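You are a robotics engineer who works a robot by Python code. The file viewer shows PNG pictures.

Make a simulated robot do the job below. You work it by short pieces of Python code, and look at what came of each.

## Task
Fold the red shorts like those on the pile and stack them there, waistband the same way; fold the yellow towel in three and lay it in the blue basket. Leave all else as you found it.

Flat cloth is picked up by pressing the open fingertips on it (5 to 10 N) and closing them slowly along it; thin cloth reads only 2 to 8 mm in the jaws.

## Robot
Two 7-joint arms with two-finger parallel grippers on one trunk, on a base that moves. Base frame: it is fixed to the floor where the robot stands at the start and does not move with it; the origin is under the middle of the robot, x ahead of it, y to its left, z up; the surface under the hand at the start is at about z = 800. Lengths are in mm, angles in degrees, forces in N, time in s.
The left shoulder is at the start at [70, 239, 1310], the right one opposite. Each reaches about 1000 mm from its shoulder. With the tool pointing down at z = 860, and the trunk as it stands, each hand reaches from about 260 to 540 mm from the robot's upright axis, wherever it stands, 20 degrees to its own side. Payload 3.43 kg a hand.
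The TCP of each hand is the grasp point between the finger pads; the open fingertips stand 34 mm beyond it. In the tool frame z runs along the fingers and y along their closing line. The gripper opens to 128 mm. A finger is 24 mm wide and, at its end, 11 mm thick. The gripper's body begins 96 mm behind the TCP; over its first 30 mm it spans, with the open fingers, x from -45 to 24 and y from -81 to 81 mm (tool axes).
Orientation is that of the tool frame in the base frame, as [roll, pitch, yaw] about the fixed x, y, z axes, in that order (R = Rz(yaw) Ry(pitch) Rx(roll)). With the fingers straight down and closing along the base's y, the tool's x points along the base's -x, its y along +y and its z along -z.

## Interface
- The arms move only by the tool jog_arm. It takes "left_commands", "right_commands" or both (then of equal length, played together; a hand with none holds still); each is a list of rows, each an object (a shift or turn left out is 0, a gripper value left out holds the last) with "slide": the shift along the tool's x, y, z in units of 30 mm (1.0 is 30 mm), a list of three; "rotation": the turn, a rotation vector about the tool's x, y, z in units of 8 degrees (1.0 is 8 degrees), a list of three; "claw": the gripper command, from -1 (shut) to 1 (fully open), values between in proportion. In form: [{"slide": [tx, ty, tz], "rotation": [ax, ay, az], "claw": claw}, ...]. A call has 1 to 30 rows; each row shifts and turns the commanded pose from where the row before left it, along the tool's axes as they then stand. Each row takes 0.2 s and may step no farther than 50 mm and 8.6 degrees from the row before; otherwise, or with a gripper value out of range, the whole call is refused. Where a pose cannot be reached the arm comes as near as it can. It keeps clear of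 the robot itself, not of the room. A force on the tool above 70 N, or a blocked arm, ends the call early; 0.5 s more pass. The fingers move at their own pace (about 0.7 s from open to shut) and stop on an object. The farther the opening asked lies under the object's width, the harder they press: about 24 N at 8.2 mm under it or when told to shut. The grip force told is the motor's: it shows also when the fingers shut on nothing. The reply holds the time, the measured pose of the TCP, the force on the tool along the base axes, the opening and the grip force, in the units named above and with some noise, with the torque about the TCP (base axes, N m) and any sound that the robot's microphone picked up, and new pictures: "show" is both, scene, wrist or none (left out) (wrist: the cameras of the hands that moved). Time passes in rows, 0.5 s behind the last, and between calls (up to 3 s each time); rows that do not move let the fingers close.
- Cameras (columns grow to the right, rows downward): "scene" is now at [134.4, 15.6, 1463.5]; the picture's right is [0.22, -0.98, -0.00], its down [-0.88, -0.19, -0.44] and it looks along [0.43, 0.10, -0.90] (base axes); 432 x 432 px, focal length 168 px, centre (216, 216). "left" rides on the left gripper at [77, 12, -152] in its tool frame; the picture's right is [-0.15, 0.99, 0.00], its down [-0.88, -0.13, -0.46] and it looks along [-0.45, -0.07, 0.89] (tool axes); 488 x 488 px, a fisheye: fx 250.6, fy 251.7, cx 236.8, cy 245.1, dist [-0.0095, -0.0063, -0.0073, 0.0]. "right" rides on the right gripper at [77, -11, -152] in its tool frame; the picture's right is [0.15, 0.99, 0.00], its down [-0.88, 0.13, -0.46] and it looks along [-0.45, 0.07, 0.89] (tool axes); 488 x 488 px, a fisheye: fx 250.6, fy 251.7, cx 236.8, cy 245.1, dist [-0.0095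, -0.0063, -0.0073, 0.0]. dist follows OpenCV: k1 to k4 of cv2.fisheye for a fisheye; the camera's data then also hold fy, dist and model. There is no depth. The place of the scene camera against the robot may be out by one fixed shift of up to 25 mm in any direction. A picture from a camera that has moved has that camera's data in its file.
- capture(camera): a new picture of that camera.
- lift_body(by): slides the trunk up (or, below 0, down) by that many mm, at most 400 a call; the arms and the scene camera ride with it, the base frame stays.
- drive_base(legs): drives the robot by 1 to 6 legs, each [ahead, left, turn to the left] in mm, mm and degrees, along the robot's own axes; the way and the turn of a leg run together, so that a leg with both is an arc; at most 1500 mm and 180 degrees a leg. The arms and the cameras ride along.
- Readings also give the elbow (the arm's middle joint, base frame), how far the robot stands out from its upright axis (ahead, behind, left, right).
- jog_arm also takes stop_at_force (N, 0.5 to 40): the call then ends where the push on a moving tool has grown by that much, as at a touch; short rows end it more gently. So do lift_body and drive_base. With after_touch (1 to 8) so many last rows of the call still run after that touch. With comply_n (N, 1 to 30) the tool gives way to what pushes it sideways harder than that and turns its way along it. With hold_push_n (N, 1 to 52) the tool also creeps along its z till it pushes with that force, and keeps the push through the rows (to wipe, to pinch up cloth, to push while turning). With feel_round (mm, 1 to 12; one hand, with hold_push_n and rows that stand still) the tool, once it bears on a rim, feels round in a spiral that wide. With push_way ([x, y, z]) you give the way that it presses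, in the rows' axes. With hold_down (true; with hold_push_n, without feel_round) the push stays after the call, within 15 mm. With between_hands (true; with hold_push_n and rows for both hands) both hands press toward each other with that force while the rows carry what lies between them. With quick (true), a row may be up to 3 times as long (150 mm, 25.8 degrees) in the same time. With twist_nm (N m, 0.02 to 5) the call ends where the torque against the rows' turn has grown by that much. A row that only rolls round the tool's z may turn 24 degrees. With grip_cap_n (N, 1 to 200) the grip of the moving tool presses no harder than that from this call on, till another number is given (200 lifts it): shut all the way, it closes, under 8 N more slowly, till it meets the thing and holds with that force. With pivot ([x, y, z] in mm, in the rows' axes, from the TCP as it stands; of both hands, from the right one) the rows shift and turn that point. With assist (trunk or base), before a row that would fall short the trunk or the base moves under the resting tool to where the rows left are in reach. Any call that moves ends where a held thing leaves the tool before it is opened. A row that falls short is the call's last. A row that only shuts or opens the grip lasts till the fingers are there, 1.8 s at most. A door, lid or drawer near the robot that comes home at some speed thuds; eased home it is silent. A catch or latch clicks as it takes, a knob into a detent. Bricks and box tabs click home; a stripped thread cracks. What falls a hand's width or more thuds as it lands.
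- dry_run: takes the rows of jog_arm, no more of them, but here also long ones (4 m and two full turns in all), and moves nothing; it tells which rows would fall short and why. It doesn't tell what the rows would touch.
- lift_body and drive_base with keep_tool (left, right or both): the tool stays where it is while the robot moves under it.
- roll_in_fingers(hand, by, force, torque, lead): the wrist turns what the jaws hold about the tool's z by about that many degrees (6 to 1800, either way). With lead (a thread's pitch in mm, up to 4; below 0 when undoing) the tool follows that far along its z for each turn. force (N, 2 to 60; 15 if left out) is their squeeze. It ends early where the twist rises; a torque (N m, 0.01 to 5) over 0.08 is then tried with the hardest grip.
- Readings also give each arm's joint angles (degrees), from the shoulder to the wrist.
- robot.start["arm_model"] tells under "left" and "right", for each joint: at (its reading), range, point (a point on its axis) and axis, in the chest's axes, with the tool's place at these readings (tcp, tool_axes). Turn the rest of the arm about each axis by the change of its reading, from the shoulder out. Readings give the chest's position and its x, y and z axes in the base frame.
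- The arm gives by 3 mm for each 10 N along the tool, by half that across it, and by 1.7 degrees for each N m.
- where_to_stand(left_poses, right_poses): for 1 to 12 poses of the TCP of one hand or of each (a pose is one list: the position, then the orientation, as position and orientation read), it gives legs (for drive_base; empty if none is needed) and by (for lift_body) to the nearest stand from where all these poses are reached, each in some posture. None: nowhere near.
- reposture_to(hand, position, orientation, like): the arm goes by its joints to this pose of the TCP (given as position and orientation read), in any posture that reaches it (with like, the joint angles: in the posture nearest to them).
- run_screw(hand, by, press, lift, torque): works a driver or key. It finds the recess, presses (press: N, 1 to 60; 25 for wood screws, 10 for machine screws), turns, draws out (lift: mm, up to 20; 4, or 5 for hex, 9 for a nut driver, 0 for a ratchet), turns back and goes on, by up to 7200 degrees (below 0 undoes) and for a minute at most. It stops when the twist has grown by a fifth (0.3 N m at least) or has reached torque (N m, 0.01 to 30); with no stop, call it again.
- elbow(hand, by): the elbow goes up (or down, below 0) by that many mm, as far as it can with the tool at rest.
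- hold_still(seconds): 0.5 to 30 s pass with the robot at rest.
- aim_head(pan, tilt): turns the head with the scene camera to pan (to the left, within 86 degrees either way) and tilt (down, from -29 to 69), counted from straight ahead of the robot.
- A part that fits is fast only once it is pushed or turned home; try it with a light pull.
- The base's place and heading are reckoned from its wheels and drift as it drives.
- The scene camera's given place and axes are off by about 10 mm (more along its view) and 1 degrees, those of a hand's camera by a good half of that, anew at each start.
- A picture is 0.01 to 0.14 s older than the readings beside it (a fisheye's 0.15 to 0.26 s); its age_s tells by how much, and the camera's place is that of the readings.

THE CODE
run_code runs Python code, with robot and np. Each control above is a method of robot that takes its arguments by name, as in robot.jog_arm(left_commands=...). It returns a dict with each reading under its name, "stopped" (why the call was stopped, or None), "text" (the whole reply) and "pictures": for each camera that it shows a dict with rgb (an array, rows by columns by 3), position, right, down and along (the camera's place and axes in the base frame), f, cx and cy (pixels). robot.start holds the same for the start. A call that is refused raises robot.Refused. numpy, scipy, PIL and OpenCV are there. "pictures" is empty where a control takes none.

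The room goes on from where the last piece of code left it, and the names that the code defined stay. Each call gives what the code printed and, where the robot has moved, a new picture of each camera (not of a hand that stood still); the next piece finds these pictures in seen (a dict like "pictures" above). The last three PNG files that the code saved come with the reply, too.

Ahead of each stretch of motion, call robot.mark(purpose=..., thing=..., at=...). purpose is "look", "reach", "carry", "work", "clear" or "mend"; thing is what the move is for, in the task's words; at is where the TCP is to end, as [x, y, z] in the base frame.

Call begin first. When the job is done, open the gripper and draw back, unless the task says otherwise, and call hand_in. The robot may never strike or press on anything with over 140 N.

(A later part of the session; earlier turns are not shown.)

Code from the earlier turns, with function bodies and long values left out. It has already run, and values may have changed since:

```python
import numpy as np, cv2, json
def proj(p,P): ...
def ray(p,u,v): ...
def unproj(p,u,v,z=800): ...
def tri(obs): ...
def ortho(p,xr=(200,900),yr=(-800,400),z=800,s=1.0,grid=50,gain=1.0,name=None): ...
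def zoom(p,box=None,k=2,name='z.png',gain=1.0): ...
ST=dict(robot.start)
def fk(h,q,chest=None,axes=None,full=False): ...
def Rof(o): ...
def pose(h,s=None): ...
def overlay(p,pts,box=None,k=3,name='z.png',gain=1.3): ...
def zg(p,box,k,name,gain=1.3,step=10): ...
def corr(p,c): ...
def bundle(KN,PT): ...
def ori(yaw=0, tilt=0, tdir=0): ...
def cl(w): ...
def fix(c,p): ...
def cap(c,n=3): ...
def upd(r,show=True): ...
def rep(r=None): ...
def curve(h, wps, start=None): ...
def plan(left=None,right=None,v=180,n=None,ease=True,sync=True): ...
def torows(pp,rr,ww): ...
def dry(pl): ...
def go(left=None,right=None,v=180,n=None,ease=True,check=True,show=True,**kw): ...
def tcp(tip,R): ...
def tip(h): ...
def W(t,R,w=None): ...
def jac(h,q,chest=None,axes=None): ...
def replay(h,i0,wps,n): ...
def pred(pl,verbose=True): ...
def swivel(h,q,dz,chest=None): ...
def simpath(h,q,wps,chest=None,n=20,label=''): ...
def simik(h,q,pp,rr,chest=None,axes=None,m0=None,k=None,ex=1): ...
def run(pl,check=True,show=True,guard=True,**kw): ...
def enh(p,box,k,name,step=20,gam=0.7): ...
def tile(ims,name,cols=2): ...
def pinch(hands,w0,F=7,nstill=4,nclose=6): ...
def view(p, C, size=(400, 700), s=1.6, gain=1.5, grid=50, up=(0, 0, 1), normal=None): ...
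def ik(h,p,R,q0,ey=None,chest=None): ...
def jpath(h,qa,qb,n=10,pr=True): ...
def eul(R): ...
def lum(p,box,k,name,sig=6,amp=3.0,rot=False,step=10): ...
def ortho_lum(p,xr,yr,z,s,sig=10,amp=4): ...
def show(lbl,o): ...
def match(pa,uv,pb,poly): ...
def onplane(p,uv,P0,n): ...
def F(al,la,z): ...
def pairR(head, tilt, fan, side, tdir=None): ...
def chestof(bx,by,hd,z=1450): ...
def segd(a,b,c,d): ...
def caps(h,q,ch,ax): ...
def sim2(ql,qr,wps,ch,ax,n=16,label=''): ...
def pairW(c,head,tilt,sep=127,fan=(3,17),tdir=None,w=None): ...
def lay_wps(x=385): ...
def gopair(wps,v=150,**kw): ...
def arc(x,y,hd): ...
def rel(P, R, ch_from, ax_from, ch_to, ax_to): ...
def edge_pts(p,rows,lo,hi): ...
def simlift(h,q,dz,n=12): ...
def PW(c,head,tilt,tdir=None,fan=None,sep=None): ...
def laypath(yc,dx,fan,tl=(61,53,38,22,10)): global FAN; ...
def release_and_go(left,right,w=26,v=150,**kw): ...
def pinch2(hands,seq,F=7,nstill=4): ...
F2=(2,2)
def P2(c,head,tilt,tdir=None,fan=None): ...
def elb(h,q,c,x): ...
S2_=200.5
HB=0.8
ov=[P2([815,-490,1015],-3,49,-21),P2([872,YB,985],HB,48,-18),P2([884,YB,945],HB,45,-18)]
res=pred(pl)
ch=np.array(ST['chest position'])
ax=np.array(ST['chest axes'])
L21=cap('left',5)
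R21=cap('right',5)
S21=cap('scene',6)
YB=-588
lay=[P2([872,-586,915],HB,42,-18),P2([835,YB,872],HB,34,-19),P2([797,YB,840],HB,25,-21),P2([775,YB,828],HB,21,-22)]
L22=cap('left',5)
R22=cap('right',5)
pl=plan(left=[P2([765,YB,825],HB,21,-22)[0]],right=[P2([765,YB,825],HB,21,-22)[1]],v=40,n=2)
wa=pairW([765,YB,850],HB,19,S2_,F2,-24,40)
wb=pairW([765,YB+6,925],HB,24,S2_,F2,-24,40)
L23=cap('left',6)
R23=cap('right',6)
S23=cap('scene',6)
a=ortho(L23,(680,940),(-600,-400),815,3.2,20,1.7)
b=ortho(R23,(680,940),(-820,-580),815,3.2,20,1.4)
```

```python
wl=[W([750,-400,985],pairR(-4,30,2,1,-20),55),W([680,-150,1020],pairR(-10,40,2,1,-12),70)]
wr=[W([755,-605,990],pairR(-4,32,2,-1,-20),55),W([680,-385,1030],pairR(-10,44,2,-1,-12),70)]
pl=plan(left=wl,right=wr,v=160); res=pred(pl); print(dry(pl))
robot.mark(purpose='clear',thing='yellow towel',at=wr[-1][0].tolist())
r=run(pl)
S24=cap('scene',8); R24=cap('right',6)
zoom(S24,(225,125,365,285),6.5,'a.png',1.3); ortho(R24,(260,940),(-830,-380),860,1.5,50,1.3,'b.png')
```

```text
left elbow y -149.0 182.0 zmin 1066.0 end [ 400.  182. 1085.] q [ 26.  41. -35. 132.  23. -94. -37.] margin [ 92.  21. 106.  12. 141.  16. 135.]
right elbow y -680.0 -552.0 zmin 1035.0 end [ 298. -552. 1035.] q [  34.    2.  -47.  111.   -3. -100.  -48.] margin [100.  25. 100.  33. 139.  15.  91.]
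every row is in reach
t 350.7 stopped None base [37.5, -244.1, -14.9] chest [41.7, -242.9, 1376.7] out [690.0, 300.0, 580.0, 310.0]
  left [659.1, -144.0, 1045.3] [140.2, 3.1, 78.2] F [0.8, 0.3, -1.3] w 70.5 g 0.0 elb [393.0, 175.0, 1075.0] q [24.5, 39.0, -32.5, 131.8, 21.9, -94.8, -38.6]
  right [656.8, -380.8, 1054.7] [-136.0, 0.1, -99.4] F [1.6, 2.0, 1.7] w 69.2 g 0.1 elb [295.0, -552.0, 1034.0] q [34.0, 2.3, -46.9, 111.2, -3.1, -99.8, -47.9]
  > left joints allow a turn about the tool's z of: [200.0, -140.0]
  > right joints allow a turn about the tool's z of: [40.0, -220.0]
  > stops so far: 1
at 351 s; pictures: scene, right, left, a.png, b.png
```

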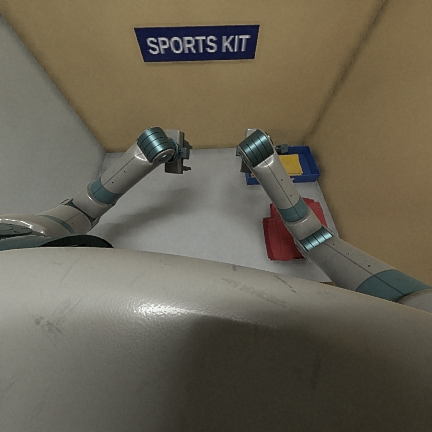

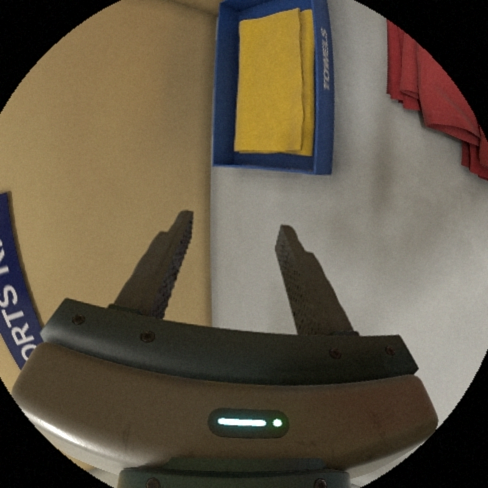

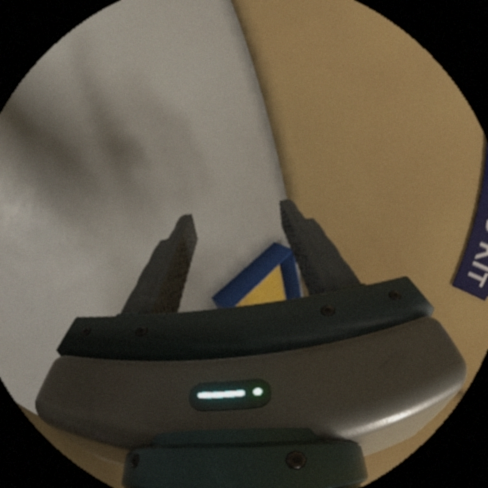

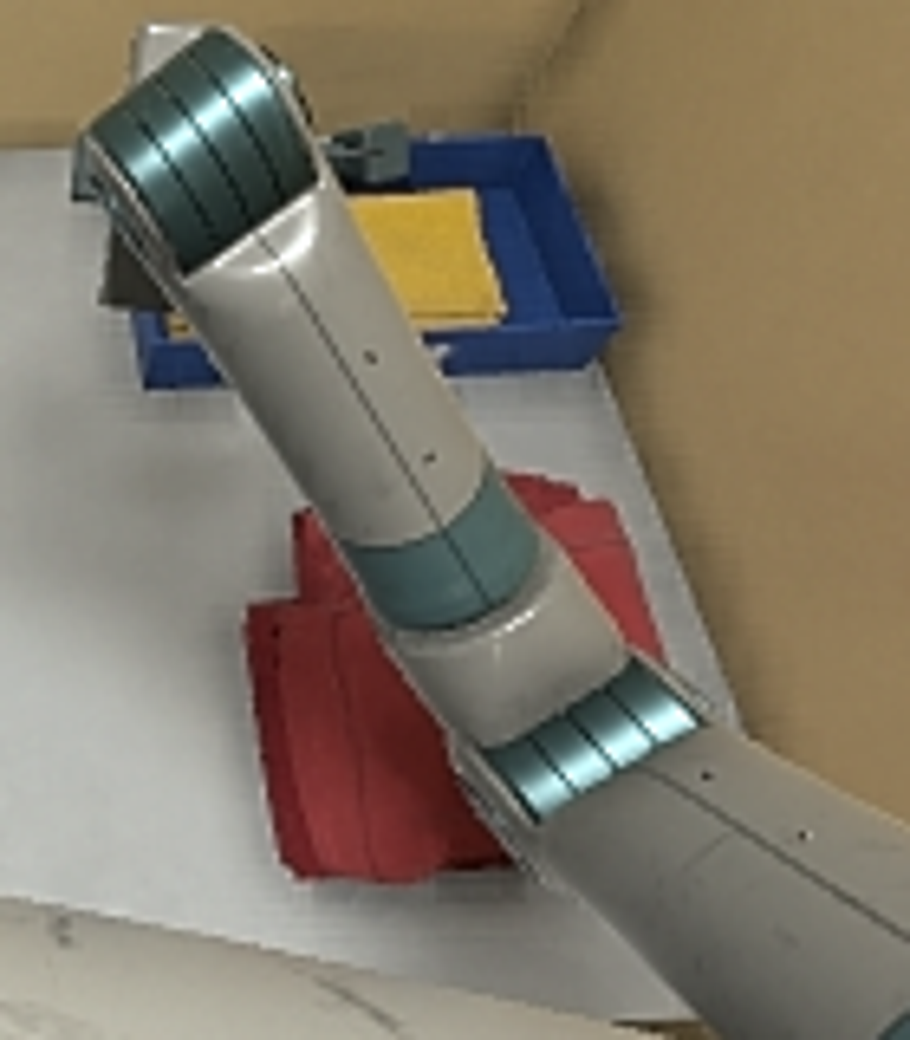

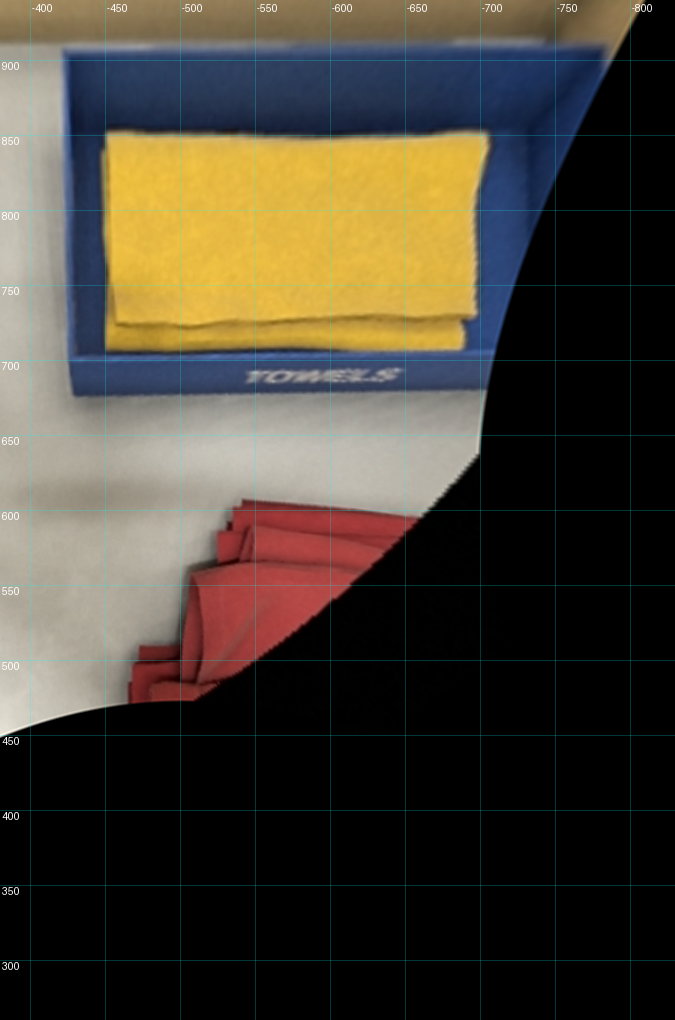

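Request:
hand_in()

```text
Handed in.
```

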